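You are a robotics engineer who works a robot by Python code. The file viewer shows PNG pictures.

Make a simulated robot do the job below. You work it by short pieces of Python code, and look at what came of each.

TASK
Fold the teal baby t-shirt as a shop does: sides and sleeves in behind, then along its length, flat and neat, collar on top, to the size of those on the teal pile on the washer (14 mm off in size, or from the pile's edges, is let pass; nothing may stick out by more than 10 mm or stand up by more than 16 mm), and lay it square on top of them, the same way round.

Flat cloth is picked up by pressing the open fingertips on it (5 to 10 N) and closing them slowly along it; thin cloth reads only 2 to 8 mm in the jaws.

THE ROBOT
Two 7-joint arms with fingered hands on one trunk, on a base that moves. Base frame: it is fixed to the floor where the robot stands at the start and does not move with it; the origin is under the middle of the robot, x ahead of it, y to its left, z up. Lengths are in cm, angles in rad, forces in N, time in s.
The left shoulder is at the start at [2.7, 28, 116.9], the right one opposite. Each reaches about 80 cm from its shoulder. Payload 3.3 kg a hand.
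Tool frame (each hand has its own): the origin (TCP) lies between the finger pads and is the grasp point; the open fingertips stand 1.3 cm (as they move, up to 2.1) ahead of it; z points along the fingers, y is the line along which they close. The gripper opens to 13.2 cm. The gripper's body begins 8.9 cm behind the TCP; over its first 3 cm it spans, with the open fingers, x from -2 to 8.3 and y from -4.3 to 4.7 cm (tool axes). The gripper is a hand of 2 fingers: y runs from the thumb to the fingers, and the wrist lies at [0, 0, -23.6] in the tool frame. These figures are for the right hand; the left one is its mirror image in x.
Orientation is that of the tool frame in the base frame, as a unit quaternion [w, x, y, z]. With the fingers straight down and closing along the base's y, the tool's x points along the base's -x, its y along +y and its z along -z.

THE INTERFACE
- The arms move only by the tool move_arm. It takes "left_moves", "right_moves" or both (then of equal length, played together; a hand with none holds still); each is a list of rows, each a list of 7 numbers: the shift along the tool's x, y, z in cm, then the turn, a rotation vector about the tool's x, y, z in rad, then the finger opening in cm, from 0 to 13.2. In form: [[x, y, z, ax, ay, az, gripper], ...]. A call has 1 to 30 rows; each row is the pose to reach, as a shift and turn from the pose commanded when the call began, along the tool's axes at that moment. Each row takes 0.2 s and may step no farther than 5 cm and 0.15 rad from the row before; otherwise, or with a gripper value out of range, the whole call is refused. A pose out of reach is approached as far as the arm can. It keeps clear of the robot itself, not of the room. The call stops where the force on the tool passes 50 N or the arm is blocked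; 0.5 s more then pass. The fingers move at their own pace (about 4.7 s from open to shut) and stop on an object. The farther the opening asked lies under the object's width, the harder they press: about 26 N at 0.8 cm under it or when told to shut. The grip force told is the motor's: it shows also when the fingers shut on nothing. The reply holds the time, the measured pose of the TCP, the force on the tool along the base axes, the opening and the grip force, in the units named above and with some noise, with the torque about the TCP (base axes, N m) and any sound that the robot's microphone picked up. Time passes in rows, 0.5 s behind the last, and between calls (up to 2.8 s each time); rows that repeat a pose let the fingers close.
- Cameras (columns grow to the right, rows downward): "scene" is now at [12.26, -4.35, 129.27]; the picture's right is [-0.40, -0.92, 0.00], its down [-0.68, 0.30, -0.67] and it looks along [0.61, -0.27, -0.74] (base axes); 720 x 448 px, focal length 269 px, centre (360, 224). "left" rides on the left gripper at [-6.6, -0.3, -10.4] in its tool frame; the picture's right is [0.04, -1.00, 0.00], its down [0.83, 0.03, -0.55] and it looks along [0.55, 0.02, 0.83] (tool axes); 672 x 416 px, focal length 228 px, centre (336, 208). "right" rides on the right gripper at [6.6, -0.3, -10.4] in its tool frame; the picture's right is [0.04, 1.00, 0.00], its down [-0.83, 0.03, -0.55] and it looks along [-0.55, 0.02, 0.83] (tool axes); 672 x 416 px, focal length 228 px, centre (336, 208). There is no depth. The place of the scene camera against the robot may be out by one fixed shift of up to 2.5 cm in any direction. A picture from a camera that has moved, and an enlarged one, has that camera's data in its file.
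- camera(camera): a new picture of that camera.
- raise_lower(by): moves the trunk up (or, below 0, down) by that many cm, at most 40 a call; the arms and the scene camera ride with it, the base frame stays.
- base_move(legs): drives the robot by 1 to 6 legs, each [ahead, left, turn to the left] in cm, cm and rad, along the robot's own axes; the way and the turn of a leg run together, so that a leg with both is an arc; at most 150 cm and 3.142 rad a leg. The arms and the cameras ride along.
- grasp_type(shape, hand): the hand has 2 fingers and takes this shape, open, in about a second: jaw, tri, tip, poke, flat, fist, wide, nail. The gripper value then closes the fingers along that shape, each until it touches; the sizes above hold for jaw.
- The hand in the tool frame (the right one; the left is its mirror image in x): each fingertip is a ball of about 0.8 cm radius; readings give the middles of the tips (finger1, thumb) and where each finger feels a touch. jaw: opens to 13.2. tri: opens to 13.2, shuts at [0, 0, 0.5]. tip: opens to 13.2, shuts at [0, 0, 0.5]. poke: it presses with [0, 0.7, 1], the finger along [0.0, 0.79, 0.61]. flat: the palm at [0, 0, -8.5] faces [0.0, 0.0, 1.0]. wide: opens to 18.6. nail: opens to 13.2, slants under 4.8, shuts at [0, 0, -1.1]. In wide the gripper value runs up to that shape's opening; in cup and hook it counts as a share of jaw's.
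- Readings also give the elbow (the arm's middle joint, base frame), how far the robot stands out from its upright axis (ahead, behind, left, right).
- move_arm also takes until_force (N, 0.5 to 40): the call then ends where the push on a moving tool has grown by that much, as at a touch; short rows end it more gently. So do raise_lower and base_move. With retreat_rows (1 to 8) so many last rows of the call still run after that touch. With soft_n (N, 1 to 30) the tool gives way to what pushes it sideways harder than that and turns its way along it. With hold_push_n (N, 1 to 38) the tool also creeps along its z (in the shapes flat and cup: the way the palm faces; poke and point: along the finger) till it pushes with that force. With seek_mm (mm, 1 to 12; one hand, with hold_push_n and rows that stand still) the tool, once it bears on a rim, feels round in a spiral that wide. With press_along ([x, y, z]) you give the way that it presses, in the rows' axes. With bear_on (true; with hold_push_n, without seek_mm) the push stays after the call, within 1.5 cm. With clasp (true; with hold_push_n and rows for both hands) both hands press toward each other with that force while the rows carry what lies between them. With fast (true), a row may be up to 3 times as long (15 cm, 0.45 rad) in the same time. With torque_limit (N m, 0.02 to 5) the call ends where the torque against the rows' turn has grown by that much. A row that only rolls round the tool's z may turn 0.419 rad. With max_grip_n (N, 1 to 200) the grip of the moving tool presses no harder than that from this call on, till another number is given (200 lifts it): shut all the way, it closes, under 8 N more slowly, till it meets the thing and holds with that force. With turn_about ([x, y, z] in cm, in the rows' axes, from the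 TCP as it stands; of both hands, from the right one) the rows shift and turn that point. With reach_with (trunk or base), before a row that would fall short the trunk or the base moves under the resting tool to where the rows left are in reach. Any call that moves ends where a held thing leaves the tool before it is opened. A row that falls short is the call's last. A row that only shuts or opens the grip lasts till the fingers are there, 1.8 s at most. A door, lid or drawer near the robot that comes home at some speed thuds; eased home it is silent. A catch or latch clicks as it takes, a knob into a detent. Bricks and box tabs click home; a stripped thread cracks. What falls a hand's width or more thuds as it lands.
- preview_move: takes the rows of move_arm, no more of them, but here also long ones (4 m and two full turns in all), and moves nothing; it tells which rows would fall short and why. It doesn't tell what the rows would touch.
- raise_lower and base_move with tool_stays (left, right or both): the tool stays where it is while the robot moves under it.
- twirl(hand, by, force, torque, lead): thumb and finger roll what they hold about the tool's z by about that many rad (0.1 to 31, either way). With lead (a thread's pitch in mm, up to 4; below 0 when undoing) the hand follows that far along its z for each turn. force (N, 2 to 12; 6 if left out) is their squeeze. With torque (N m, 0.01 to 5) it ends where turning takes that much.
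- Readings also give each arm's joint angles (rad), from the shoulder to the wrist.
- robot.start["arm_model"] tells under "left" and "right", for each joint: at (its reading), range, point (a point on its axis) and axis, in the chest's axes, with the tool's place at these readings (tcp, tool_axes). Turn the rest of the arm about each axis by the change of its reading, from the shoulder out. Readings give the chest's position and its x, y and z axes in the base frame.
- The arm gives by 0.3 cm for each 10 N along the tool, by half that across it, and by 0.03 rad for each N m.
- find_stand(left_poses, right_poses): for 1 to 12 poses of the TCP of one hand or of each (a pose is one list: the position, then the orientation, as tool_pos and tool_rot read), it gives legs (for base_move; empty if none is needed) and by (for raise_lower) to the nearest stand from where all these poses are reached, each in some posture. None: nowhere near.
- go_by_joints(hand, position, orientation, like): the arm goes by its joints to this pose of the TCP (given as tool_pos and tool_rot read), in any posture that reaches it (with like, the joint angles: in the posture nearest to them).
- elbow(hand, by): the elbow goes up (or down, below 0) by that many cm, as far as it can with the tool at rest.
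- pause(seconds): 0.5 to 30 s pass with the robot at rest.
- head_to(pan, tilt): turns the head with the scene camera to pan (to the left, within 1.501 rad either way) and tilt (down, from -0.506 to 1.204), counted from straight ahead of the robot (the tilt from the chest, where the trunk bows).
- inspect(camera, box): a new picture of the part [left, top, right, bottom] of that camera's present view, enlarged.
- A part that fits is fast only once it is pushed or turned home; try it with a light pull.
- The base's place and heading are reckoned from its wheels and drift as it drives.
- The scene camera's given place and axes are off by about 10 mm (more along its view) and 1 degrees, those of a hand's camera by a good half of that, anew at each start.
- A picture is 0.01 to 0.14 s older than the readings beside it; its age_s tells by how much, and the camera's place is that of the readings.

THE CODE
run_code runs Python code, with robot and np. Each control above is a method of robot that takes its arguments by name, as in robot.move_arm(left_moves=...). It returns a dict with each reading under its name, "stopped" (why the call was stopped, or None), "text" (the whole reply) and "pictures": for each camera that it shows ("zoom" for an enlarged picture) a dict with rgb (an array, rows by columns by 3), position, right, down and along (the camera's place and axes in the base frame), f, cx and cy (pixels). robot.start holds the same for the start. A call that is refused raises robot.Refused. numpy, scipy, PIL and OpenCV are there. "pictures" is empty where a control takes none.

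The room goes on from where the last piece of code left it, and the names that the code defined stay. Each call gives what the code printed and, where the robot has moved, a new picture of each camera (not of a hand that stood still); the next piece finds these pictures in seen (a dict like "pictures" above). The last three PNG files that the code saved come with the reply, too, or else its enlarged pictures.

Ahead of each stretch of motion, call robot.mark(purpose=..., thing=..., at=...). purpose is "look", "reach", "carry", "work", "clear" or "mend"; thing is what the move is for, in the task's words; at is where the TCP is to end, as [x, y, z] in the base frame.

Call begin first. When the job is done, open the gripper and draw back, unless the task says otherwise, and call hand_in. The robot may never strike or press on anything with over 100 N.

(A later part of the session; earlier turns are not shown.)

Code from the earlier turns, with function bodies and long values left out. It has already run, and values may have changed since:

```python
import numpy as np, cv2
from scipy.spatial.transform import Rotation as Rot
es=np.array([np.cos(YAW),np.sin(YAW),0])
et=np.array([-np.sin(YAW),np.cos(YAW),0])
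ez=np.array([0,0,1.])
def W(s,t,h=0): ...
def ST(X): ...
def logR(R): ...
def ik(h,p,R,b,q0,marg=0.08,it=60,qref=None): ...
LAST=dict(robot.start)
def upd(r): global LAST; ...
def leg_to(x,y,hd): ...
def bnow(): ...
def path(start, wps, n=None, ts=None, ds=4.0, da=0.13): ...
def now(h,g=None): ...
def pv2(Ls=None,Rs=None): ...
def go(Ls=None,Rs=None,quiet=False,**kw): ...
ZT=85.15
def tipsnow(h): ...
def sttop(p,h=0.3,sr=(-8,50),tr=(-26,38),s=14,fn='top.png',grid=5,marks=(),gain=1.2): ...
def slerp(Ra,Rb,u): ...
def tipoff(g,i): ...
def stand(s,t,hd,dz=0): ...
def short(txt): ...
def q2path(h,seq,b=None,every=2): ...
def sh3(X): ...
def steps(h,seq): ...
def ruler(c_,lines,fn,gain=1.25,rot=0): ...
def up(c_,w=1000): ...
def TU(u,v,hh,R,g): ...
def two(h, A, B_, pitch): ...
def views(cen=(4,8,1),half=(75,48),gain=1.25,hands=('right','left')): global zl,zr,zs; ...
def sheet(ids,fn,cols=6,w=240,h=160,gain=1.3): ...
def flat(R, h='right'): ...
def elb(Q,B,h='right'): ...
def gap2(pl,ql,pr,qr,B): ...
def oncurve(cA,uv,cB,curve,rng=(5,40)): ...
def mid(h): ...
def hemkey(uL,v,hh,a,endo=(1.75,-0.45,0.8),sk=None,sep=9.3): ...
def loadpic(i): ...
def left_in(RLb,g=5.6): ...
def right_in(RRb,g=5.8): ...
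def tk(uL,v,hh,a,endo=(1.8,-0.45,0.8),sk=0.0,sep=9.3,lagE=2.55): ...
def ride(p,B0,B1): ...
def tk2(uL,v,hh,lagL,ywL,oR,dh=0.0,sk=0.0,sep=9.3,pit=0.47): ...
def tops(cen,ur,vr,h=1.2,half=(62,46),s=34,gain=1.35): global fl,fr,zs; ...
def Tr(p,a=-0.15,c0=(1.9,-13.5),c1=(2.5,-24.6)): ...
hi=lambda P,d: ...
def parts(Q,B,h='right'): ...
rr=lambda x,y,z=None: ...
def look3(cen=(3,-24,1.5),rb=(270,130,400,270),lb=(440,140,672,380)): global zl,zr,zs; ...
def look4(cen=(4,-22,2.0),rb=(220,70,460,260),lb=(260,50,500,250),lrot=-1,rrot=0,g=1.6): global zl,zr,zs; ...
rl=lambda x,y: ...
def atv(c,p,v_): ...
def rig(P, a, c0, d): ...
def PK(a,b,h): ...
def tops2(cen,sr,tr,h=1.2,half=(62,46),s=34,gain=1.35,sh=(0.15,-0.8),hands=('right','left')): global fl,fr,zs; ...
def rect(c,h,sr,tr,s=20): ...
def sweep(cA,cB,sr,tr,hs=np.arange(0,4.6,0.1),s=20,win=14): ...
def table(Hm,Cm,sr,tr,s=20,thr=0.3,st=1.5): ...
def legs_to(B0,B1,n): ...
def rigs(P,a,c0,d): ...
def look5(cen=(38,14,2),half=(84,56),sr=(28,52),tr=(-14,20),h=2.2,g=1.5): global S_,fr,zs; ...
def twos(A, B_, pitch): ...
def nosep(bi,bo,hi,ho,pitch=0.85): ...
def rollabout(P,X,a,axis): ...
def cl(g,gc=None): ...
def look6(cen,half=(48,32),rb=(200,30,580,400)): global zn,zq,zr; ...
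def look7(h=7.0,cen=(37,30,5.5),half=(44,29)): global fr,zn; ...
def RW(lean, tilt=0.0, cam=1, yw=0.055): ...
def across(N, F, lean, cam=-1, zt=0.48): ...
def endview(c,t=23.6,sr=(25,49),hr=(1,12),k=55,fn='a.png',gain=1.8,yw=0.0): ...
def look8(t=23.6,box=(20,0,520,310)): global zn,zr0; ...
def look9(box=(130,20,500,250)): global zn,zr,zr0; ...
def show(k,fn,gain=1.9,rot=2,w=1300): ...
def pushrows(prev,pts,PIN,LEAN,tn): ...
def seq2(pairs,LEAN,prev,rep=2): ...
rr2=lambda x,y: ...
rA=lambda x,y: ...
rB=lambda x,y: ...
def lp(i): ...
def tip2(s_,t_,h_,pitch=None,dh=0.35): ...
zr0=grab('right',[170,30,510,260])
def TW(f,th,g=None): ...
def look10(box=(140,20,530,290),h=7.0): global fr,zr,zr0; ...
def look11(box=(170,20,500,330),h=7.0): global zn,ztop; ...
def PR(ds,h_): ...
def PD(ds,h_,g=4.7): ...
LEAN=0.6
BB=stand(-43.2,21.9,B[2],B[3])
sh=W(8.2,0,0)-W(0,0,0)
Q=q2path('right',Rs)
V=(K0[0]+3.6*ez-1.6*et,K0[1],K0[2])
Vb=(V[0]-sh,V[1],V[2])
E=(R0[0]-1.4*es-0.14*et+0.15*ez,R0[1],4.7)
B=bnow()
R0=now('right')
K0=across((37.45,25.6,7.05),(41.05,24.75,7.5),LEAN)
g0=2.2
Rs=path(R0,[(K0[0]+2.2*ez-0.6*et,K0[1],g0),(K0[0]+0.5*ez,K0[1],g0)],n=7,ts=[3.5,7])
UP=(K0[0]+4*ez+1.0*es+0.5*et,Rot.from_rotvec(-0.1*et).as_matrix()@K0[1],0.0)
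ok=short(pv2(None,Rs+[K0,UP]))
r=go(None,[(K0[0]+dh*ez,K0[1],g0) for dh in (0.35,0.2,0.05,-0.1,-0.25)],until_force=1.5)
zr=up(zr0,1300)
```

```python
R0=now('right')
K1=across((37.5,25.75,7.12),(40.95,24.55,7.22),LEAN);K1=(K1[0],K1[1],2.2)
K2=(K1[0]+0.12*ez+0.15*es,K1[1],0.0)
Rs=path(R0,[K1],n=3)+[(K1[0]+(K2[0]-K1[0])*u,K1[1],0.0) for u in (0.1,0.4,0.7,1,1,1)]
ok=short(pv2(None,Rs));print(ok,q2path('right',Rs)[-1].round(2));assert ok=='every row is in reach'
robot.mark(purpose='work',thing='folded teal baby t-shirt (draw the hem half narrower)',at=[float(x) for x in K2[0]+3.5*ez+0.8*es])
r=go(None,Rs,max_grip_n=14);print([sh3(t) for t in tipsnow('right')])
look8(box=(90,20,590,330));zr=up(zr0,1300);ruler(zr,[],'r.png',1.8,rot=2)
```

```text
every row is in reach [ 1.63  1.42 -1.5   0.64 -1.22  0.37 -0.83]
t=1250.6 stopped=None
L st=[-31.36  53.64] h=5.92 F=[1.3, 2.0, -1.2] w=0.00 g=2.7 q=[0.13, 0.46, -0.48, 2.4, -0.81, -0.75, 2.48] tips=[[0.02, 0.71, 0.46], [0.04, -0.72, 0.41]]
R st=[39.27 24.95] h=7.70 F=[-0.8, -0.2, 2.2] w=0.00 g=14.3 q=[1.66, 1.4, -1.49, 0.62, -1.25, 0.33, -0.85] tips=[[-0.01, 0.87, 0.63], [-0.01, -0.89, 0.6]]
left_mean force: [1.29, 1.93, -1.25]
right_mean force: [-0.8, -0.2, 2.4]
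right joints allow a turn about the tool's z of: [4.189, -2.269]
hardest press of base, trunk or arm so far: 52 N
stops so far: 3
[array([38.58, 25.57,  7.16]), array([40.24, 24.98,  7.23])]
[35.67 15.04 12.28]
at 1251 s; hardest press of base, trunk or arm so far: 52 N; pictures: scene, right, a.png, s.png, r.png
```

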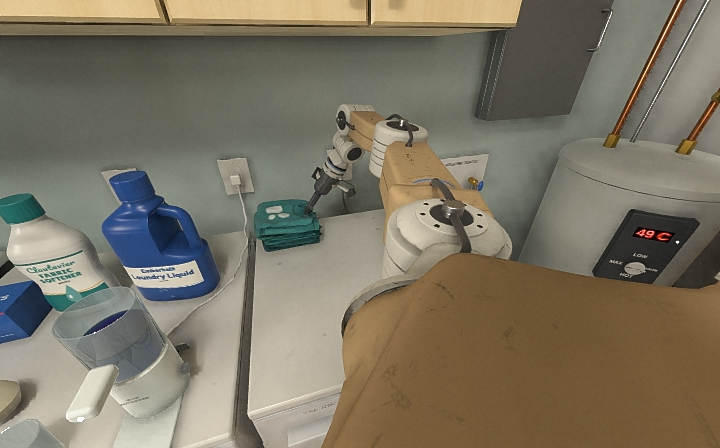

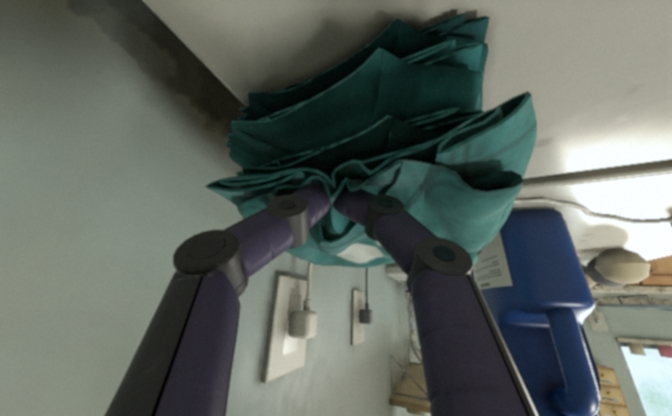

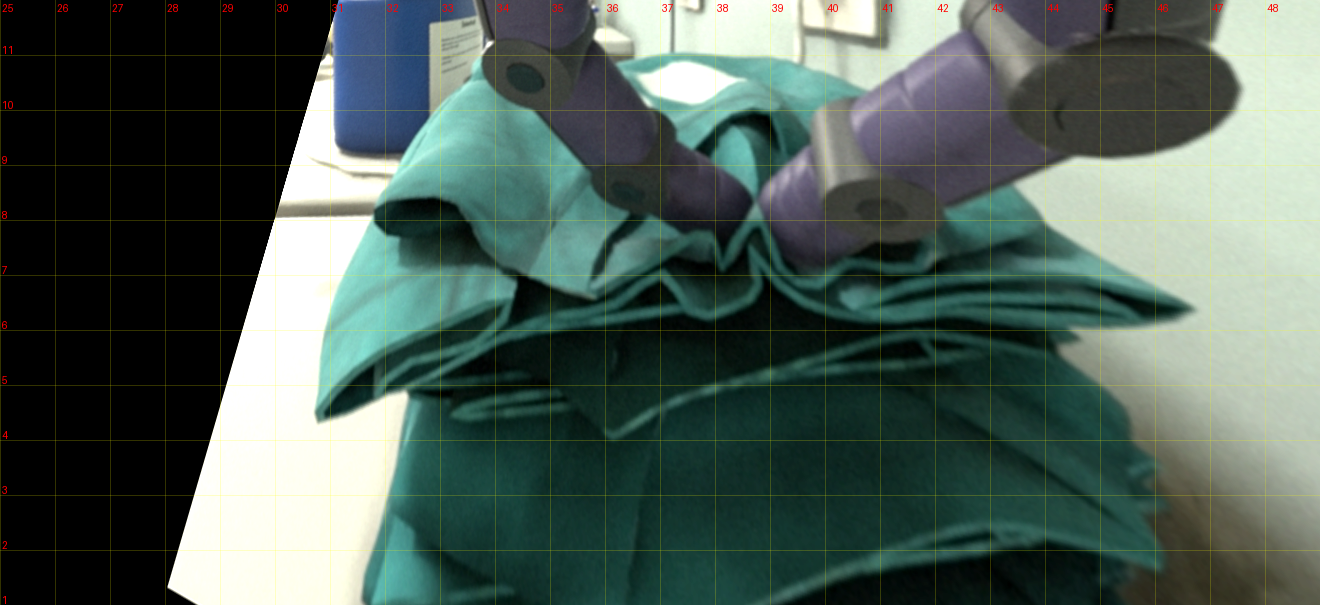

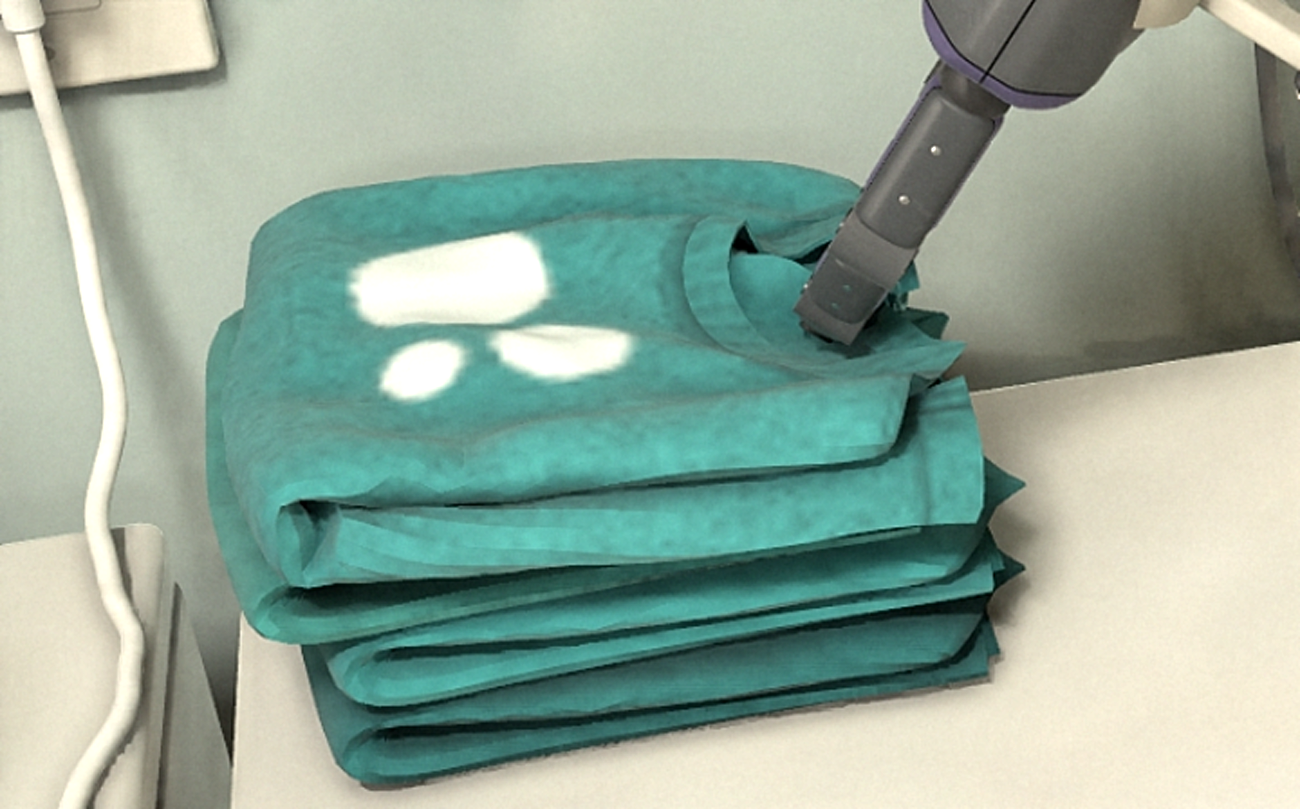

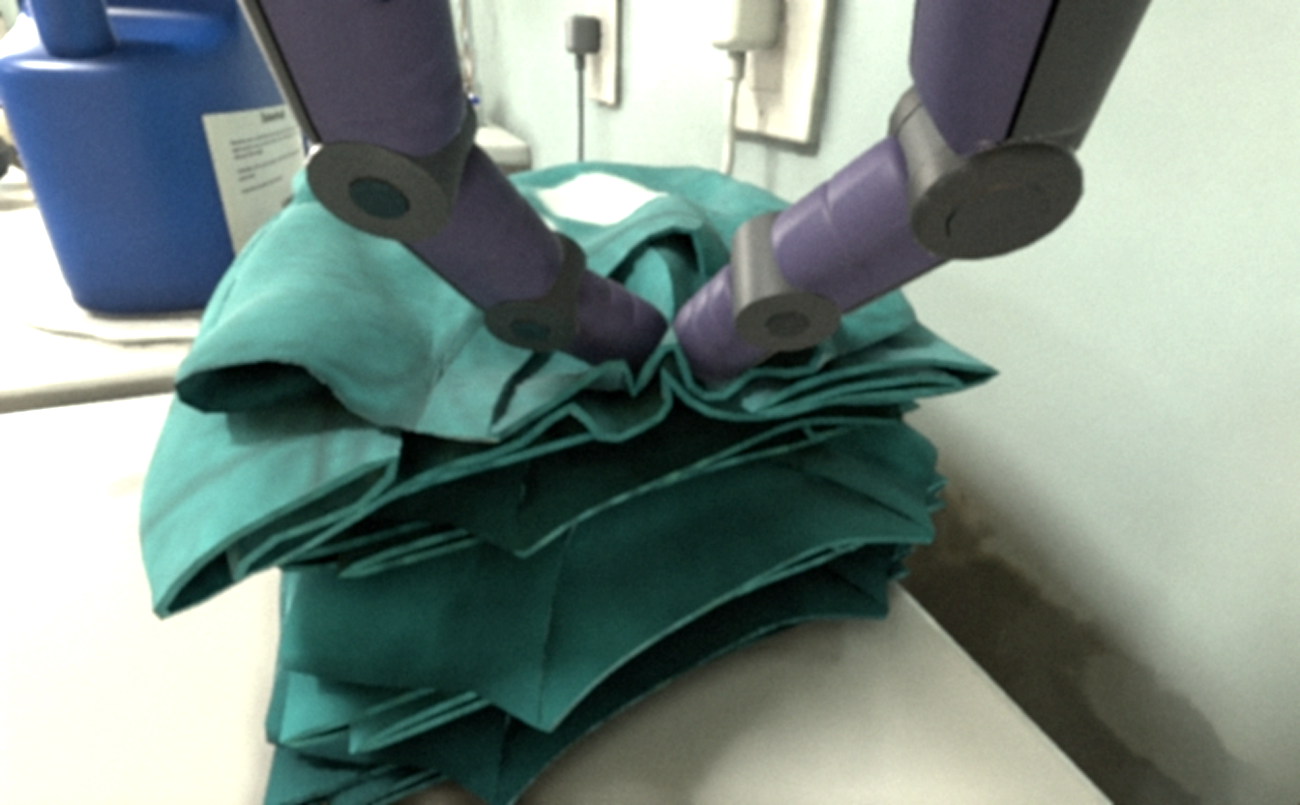

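```python
G0=now('right',0.0);X0=np.mean(tipsnow('right'),0)
def LP(dh,ds,dt,tilt):
    Rr=Rot.from_rotvec(-tilt*et).as_matrix();return (X0+dh*ez+ds*es+dt*et+Rr@(G0[0]-X0),Rr@G0[1],0.0)
Rs=path(G0,[LP(2.2,0.6,0.1,0.08)],n=6)
ok=short(pv2(None,Rs+[LP(4.5,1.2,0.4,0.16)]));print(ok,q2path('right',Rs+[LP(4.5,1.2,0.4,0.16)])[-2:].round(2));assert ok=='every row is in reach'
r=go(None,Rs);print([sh3(t) for t in tipsnow('right')])
look8(box=(90,0,590,310));zr=up(zr0,1300);ruler(zr,[],'r.png',1.8,rot=2)
```

```text
every row is in reach [[ 1.64  1.5  -1.43  0.83 -1.2   0.25 -0.77]
 [ 1.67  1.56 -1.39  0.97 -1.17  0.16 -0.73]]
t=1252.2 stopped=None
L st=[-31.36  53.64] h=5.91 F=[1.2, 1.9, -1.3] w=0.00 g=3.4 q=[0.13, 0.46, -0.48, 2.4, -0.81, -0.75, 2.48] tips=[[0.02, 0.71, 0.46], [0.04, -0.72, 0.41]]
R st=[39.87 25.02] h=9.87 F=[-0.4, 0.2, 0.4] w=0.00 g=14.1 q=[1.66, 1.5, -1.41, 0.83, -1.22, 0.22, -0.77] tips=[[-0.01, 0.87, 0.63], [-0.01, -0.89, 0.6]]
right joints allow a turn about the tool's z of: [3.84, -2.269]
hardest press of base, trunk or arm so far: 52 N
stops so far: 3
[array([39.22, 25.64,  9.28]), array([40.87, 25.05,  9.48])]
[35.92 15.1  14.16]
at 1252 s; hardest press of base, trunk or arm so far: 52 N; pictures: scene, right, a.png, s.png, r.png
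```

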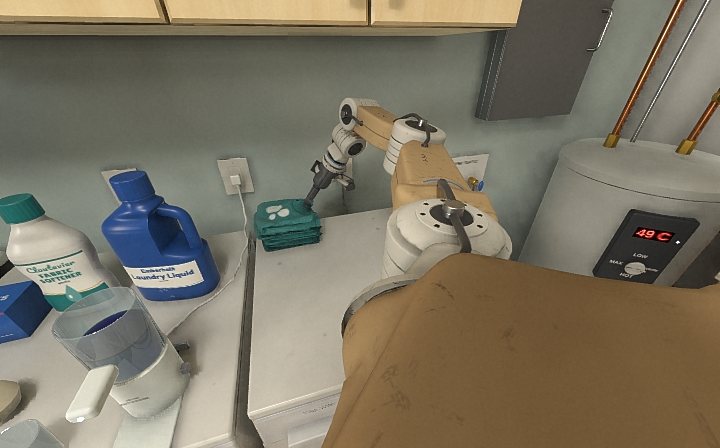

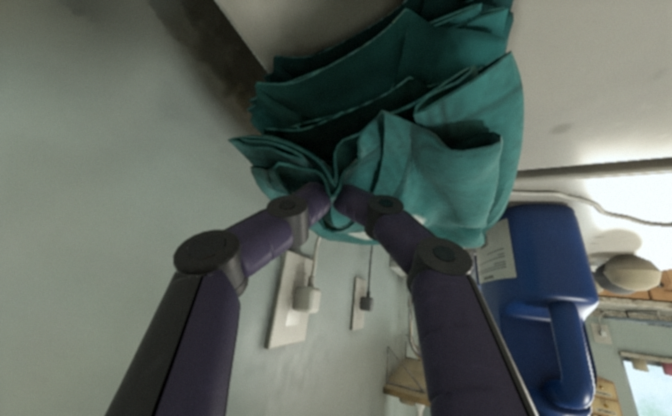

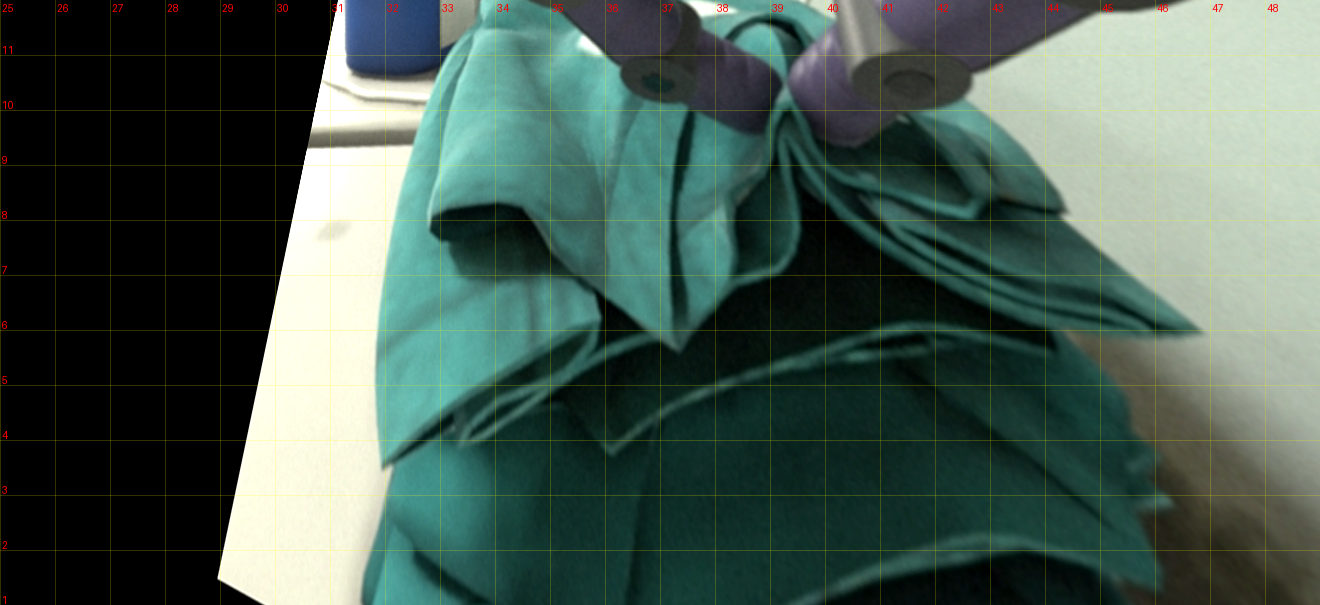

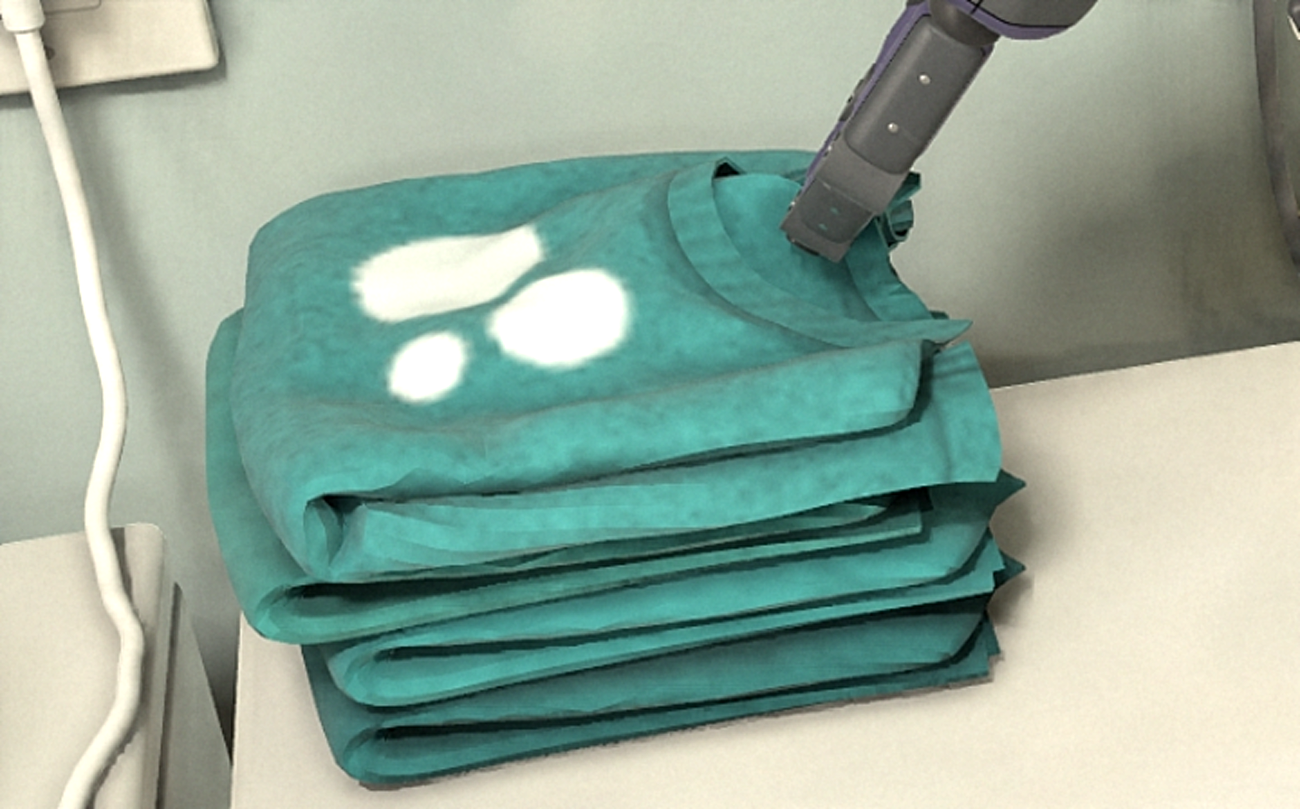

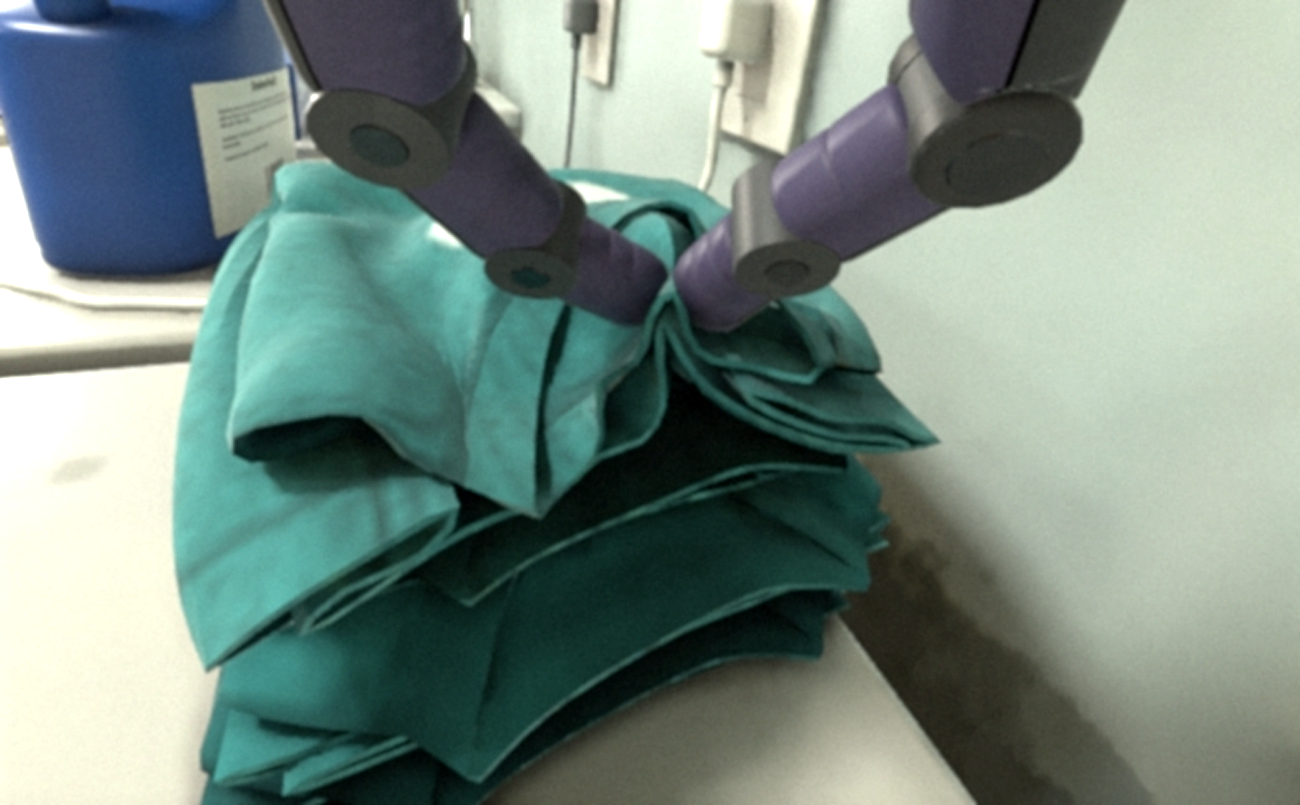

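```python
R0=now('right',0.0)
Rs=path(R0,[LP(3.6,0.25,0.45,0.08)],n=5)
r=go(None,Rs);print([sh3(t) for t in tipsnow('right')])
look8(box=(90,0,590,310));zr=up(zr0,1300);ruler(zr,[],'r.png',1.8,rot=2)
sttop(zr0,h=6.5,sr=(26,50),tr=(18,44),s=36,fn='a.png',grid=2,gain=1.7)
```

```text
t=1253.7 stopped=None
L st=[-31.36  53.65] h=5.91 F=[1.4, 2.1, -1.2] w=0.00 g=2.7 q=[0.13, 0.46, -0.48, 2.4, -0.81, -0.75, 2.47] tips=[[0.02, 0.71, 0.46], [0.04, -0.72, 0.41]]
R st=[39.49 25.43] h=11.28 F=[-0.3, 0.2, 0.3] w=0.00 g=13.6 q=[1.7, 1.5, -1.38, 0.84, -1.28, 0.17, -0.77] tips=[[-0.01, 0.87, 0.63], [-0.01, -0.89, 0.6]]
right joints allow a turn about the tool's z of: [3.84, -2.269]
hardest press of base, trunk or arm so far: 52 N
stops so far: 3
[array([38.85, 26.06, 10.69]), array([40.49, 25.46, 10.89])]
[35.56 15.52 15.55]
at 1254 s; hardest press of base, trunk or arm so far: 52 N; pictures: scene, right, s.png, r.png, a.png
```

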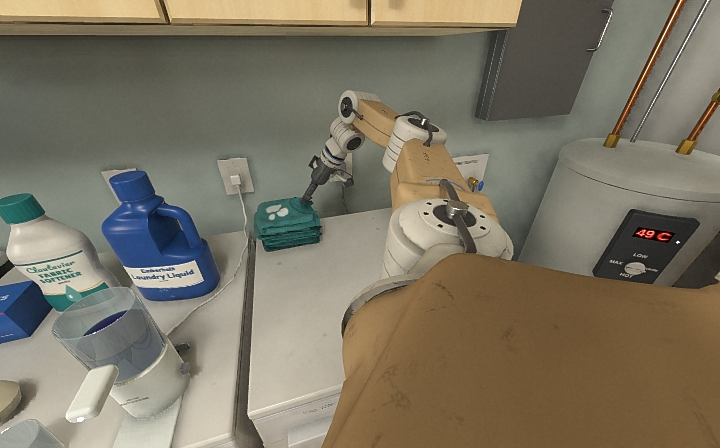

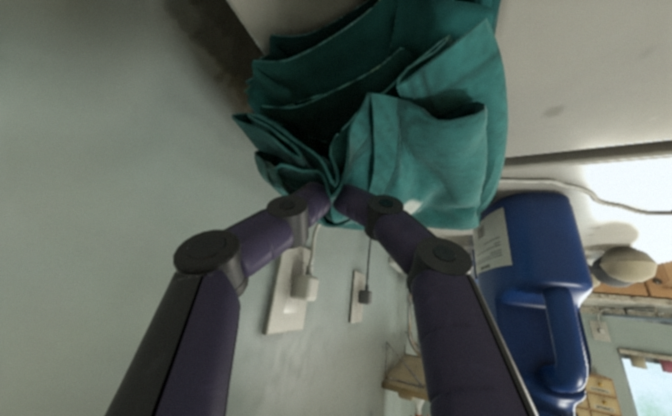

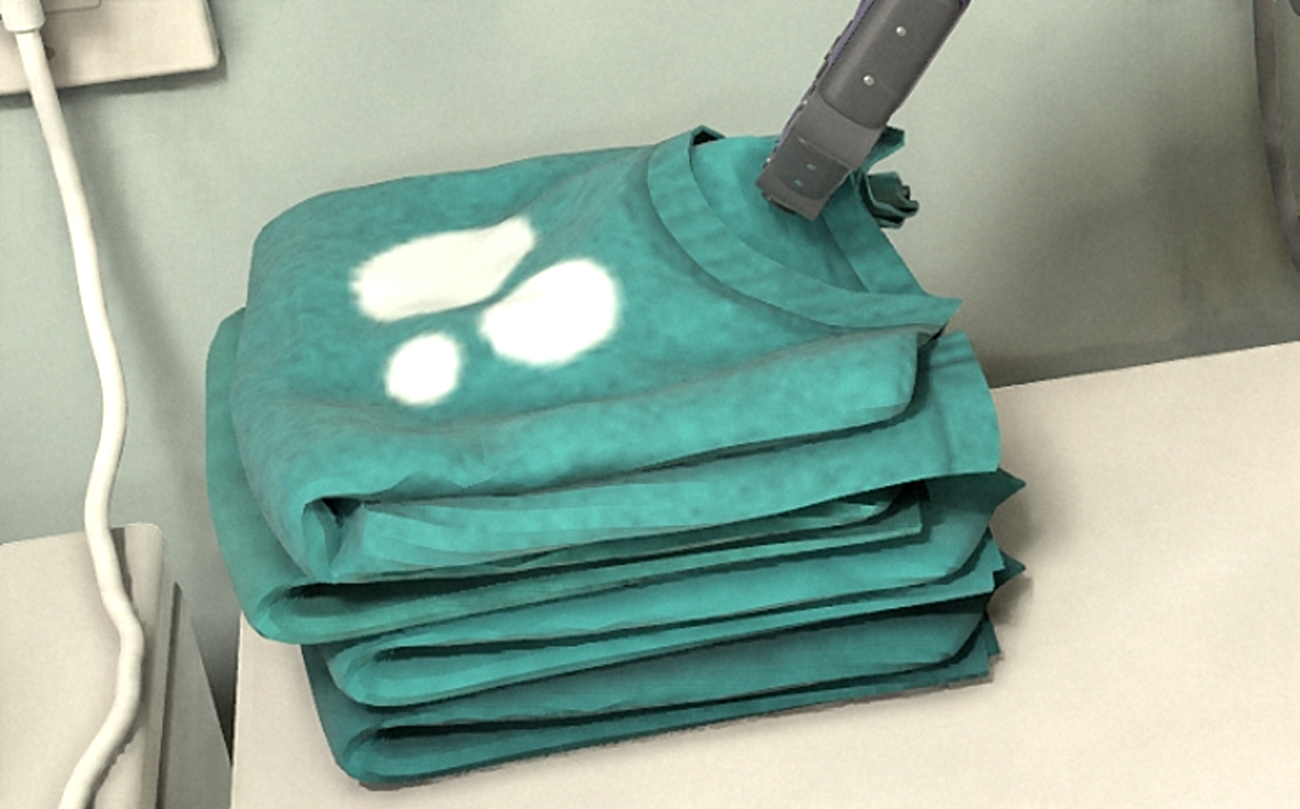

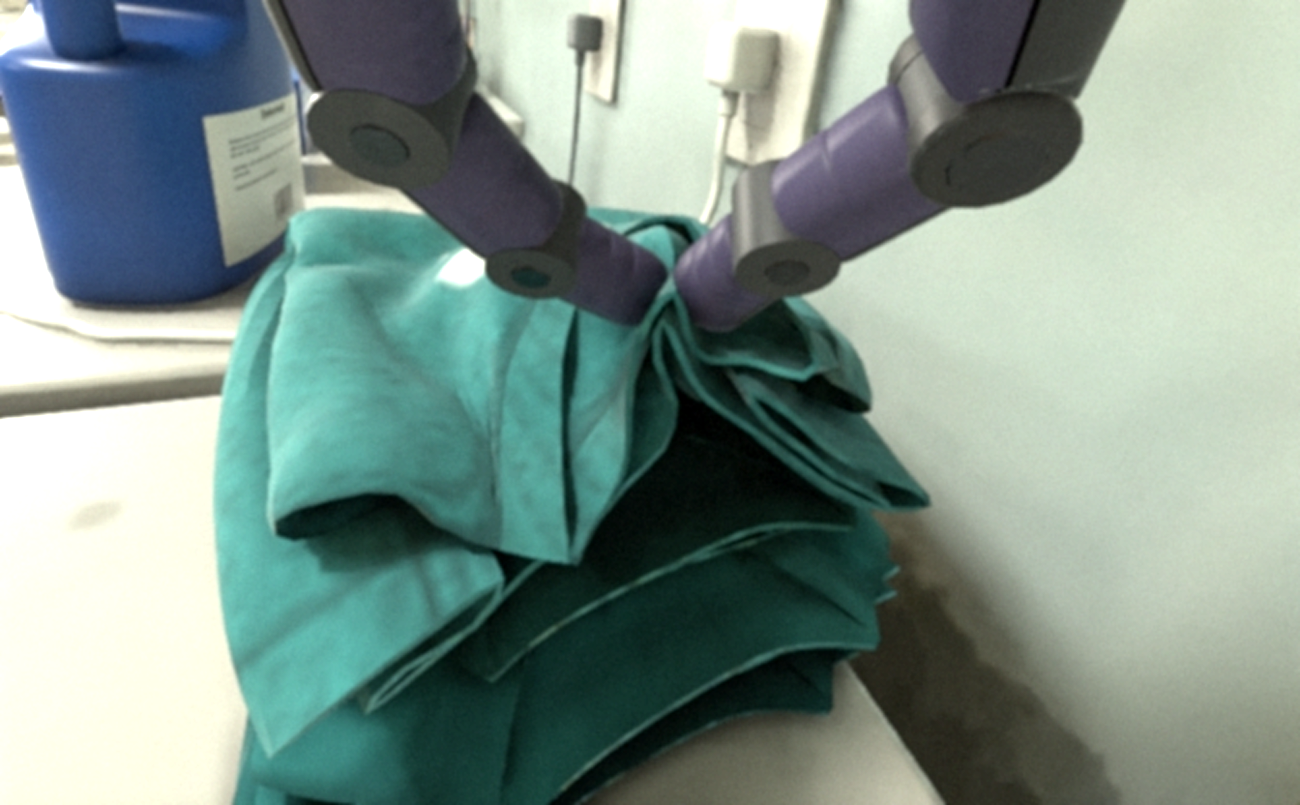

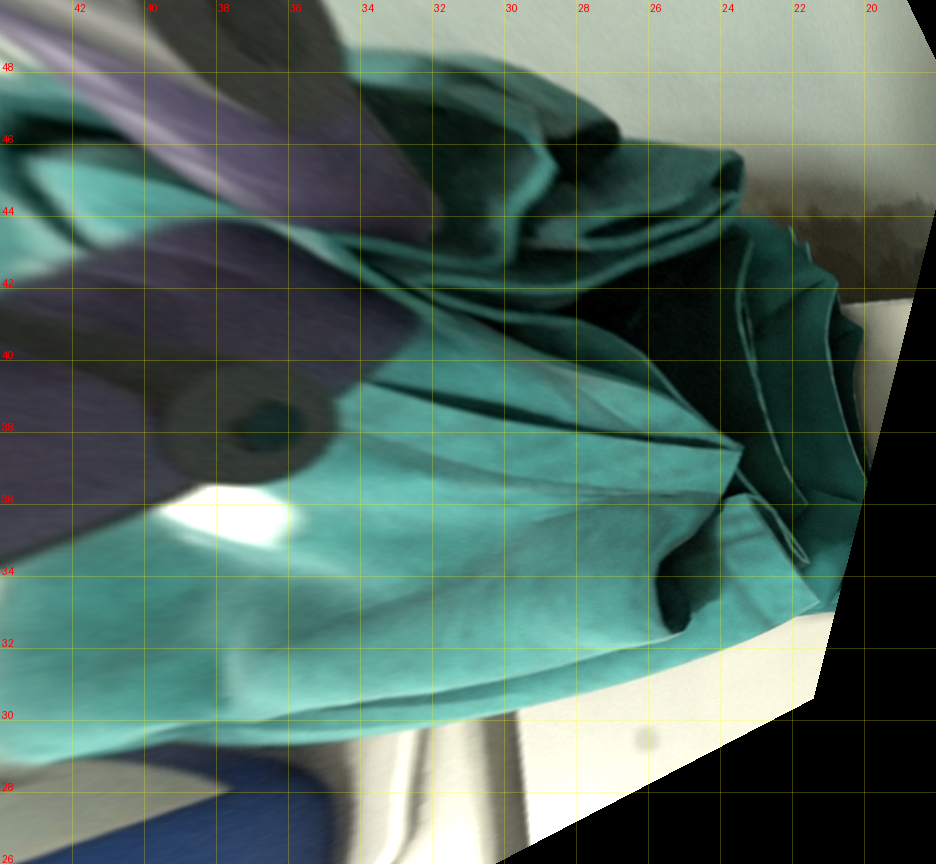

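```python
R0=now('right',0.0)
Rs=path(R0,[LP(2.5,-0.6,0.35,0.24),LP(1.4,-1.1,0.2,0.38)],n=8,ts=[4,8])
ok=short(pv2(None,Rs+[LP(0.8,-1.2,0.1,0.45)]));print(ok,q2path('right',Rs+[LP(0.8,-1.2,0.1,0.45)])[-2:].round(2));assert ok=='every row is in reach'
r=go(None,Rs);print([sh3(t) for t in tipsnow('right')])
look8(box=(90,0,590,310));zr=up(zr0,1300);ruler(zr,[],'r.png',1.8,rot=2)
```

```text
every row is in reach [[ 1.56  1.83 -1.63  1.55 -0.67 -0.03 -0.5 ]
 [ 1.55  1.86 -1.7   1.62 -0.54 -0.1  -0.52]]
t=1256.4 stopped=None
L st=[-31.36  53.64] h=5.91 F=[1.3, 1.9, -1.4] w=0.10 g=2.9 q=[0.13, 0.46, -0.48, 2.4, -0.81, -0.75, 2.48] tips=[[0.02, 0.71, 0.46], [0.04, -0.72, 0.41]]
R st=[37.98 25.14] h=8.96 F=[0.0, 0.4, 0.7] w=0.00 g=13.6 q=[1.57, 1.83, -1.62, 1.57, -0.68, -0.05, -0.5] tips=[[0.01, 0.72, 0.52], [-0.01, -0.89, 0.6]]
right joints allow a turn about the tool's z of: [3.665, -2.618]
hardest press of base, trunk or arm so far: 52 N
stops so far: 3
[array([37.62, 25.64,  8.32]), array([39.05, 25.16,  8.89])]
[32.87 15.24 11.84]
at 1256 s; hardest press of base, trunk or arm so far: 52 N; pictures: scene, right, a.png, s.png, r.png
```

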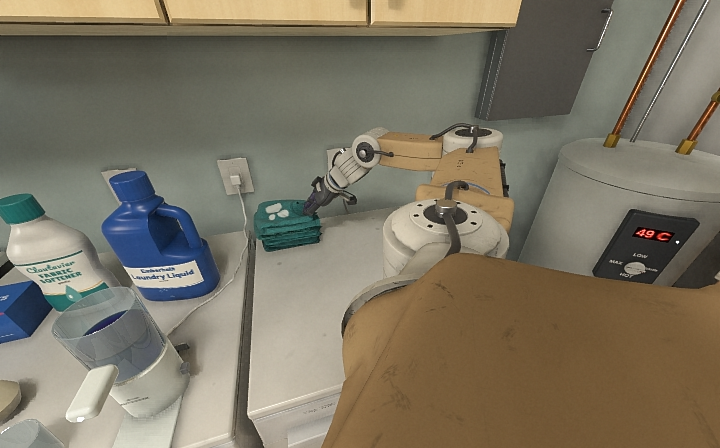

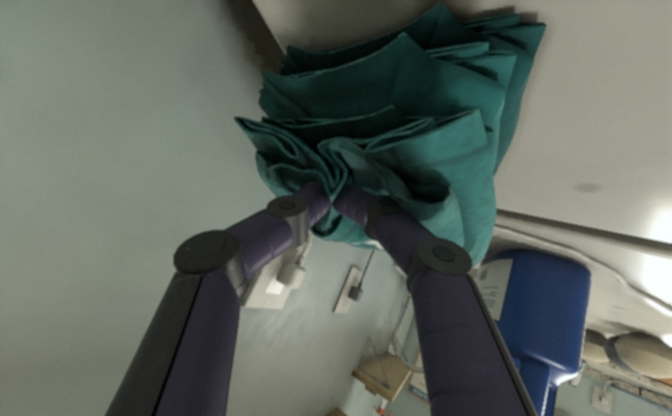

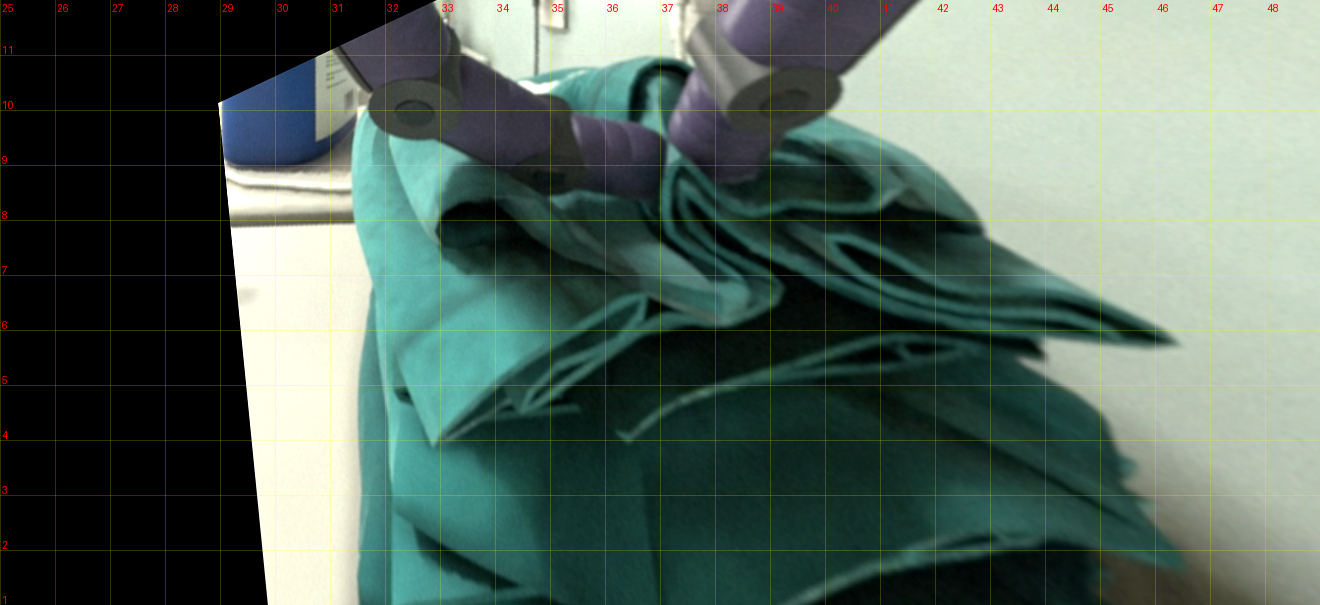

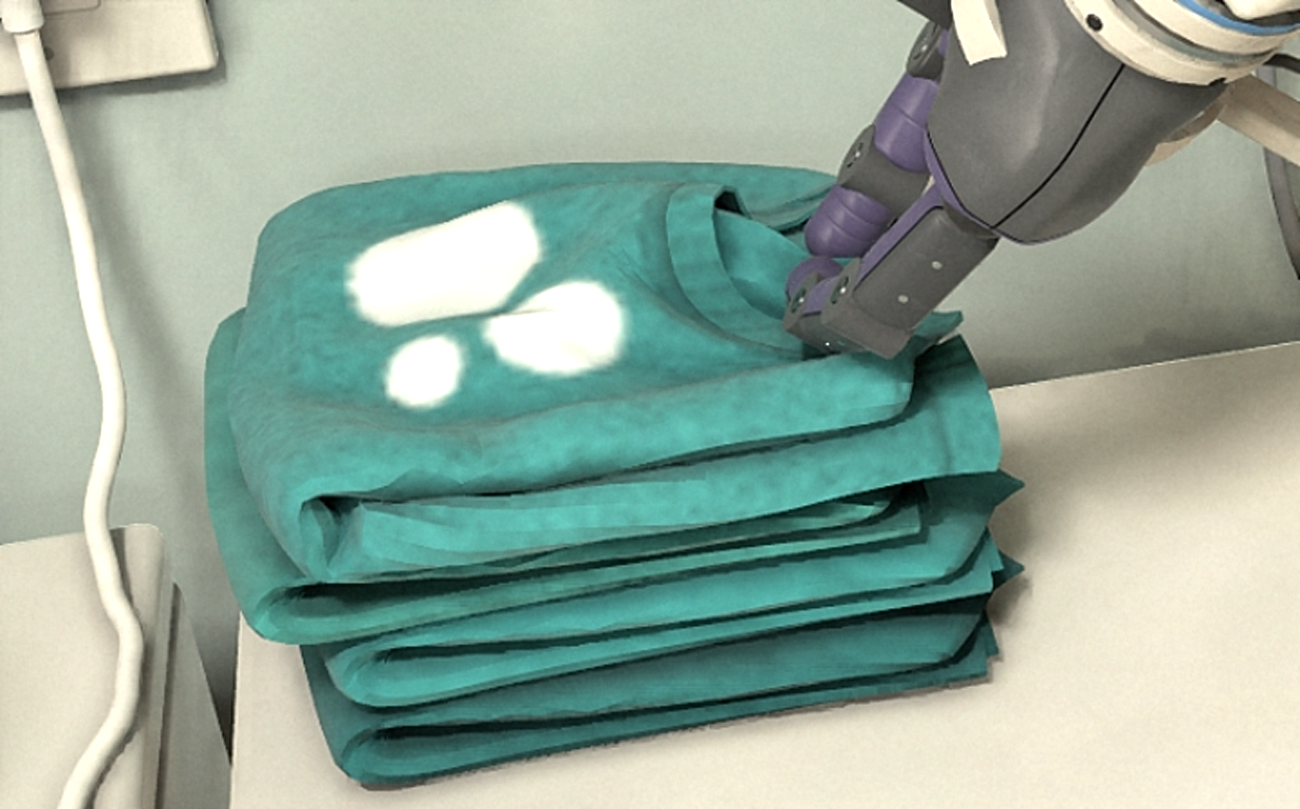

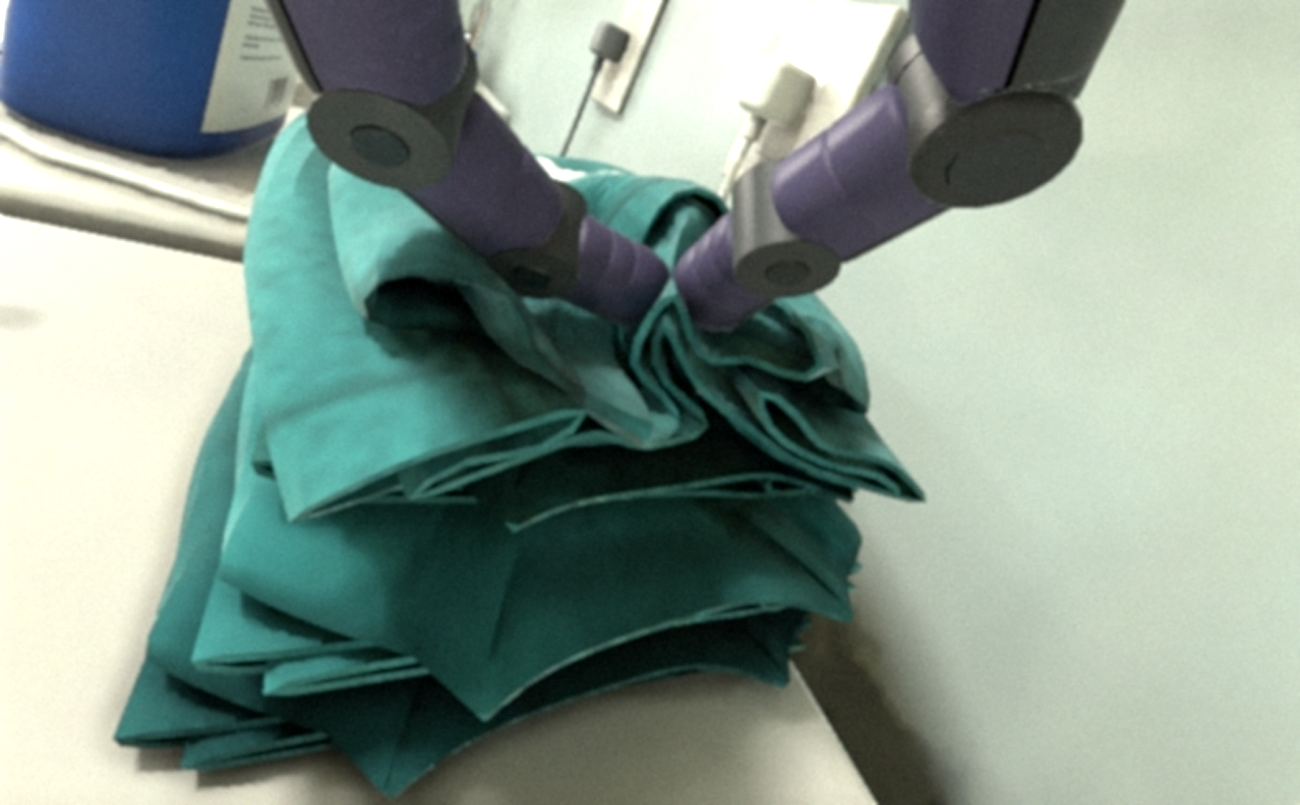

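```python
R0=now('right',0.0);A=LP(0.8,-1.45,0.1,0.42)
Bk=across((35.8,25.95,7.75),(38.6,25.1,8.1),LEAN);Ck=across((34.6,26.1,7.85),(38.6,25.1,8.0),LEAN);Dk=across((33.4,26.2,7.9),(38.7,25.1,8.0),LEAN)
print([round(k[2],2) for k in (Bk,Ck,Dk)],np.linalg.norm(logR(A[1]@Bk[1].T)).round(2))
Rs=path(R0,[A],n=3)+[(p,R,max(g,1.35)) for p,R,g in path((A[0],A[1],1.0),[Bk,Ck,Dk],n=10,ts=[4,7,10])]
ok=short(pv2(None,Rs));print(ok,steps('right',Rs));assert ok=='every row is in reach'
robot.mark(purpose='work',thing='folded teal baby t-shirt (smooth the collar over the tuck)',at=[float(x) for x in Dk[0]])
r=go(None,Rs);print([sh3(t) for t in tipsnow('right')])
look8(box=(90,0,590,310));zr=up(zr0,1300);ruler(zr,[],'r.png',1.8,rot=2)
```

```text
[1.32, 2.5, 3.78] 0.33
every row is in reach (np.float64(0.22), np.float64(0.083))
t=1259.4 stopped=None
L st=[-31.36  53.64] h=5.92 F=[1.3, 2.3, -1.4] w=0.00 g=2.9 q=[0.13, 0.46, -0.48, 2.4, -0.81, -0.75, 2.47] tips=[[0.02, 0.71, 0.46], [0.04, -0.72, 0.41]]
R st=[36.1  25.35] h=8.42 F=[0.0, 0.3, 0.7] w=3.88 g=0.1 q=[1.6, 1.49, -1.39, 0.81, -1.31, 0.33, -0.87] tips=[[-0.05, 2.7, 0.51], [0.02, -2.81, 0.44]]
right joints allow a turn about the tool's z of: [4.014, -2.094]
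hardest press of base, trunk or arm so far: 52 N
stops so far: 3
[array([33.53, 26.21,  7.97]), array([38.91, 25.01,  8.11])]
[33.89 15.01 12.89]
at 1260 s; hardest press of base, trunk or arm so far: 52 N; pictures: scene, right, a.png, s.png, r.png
```

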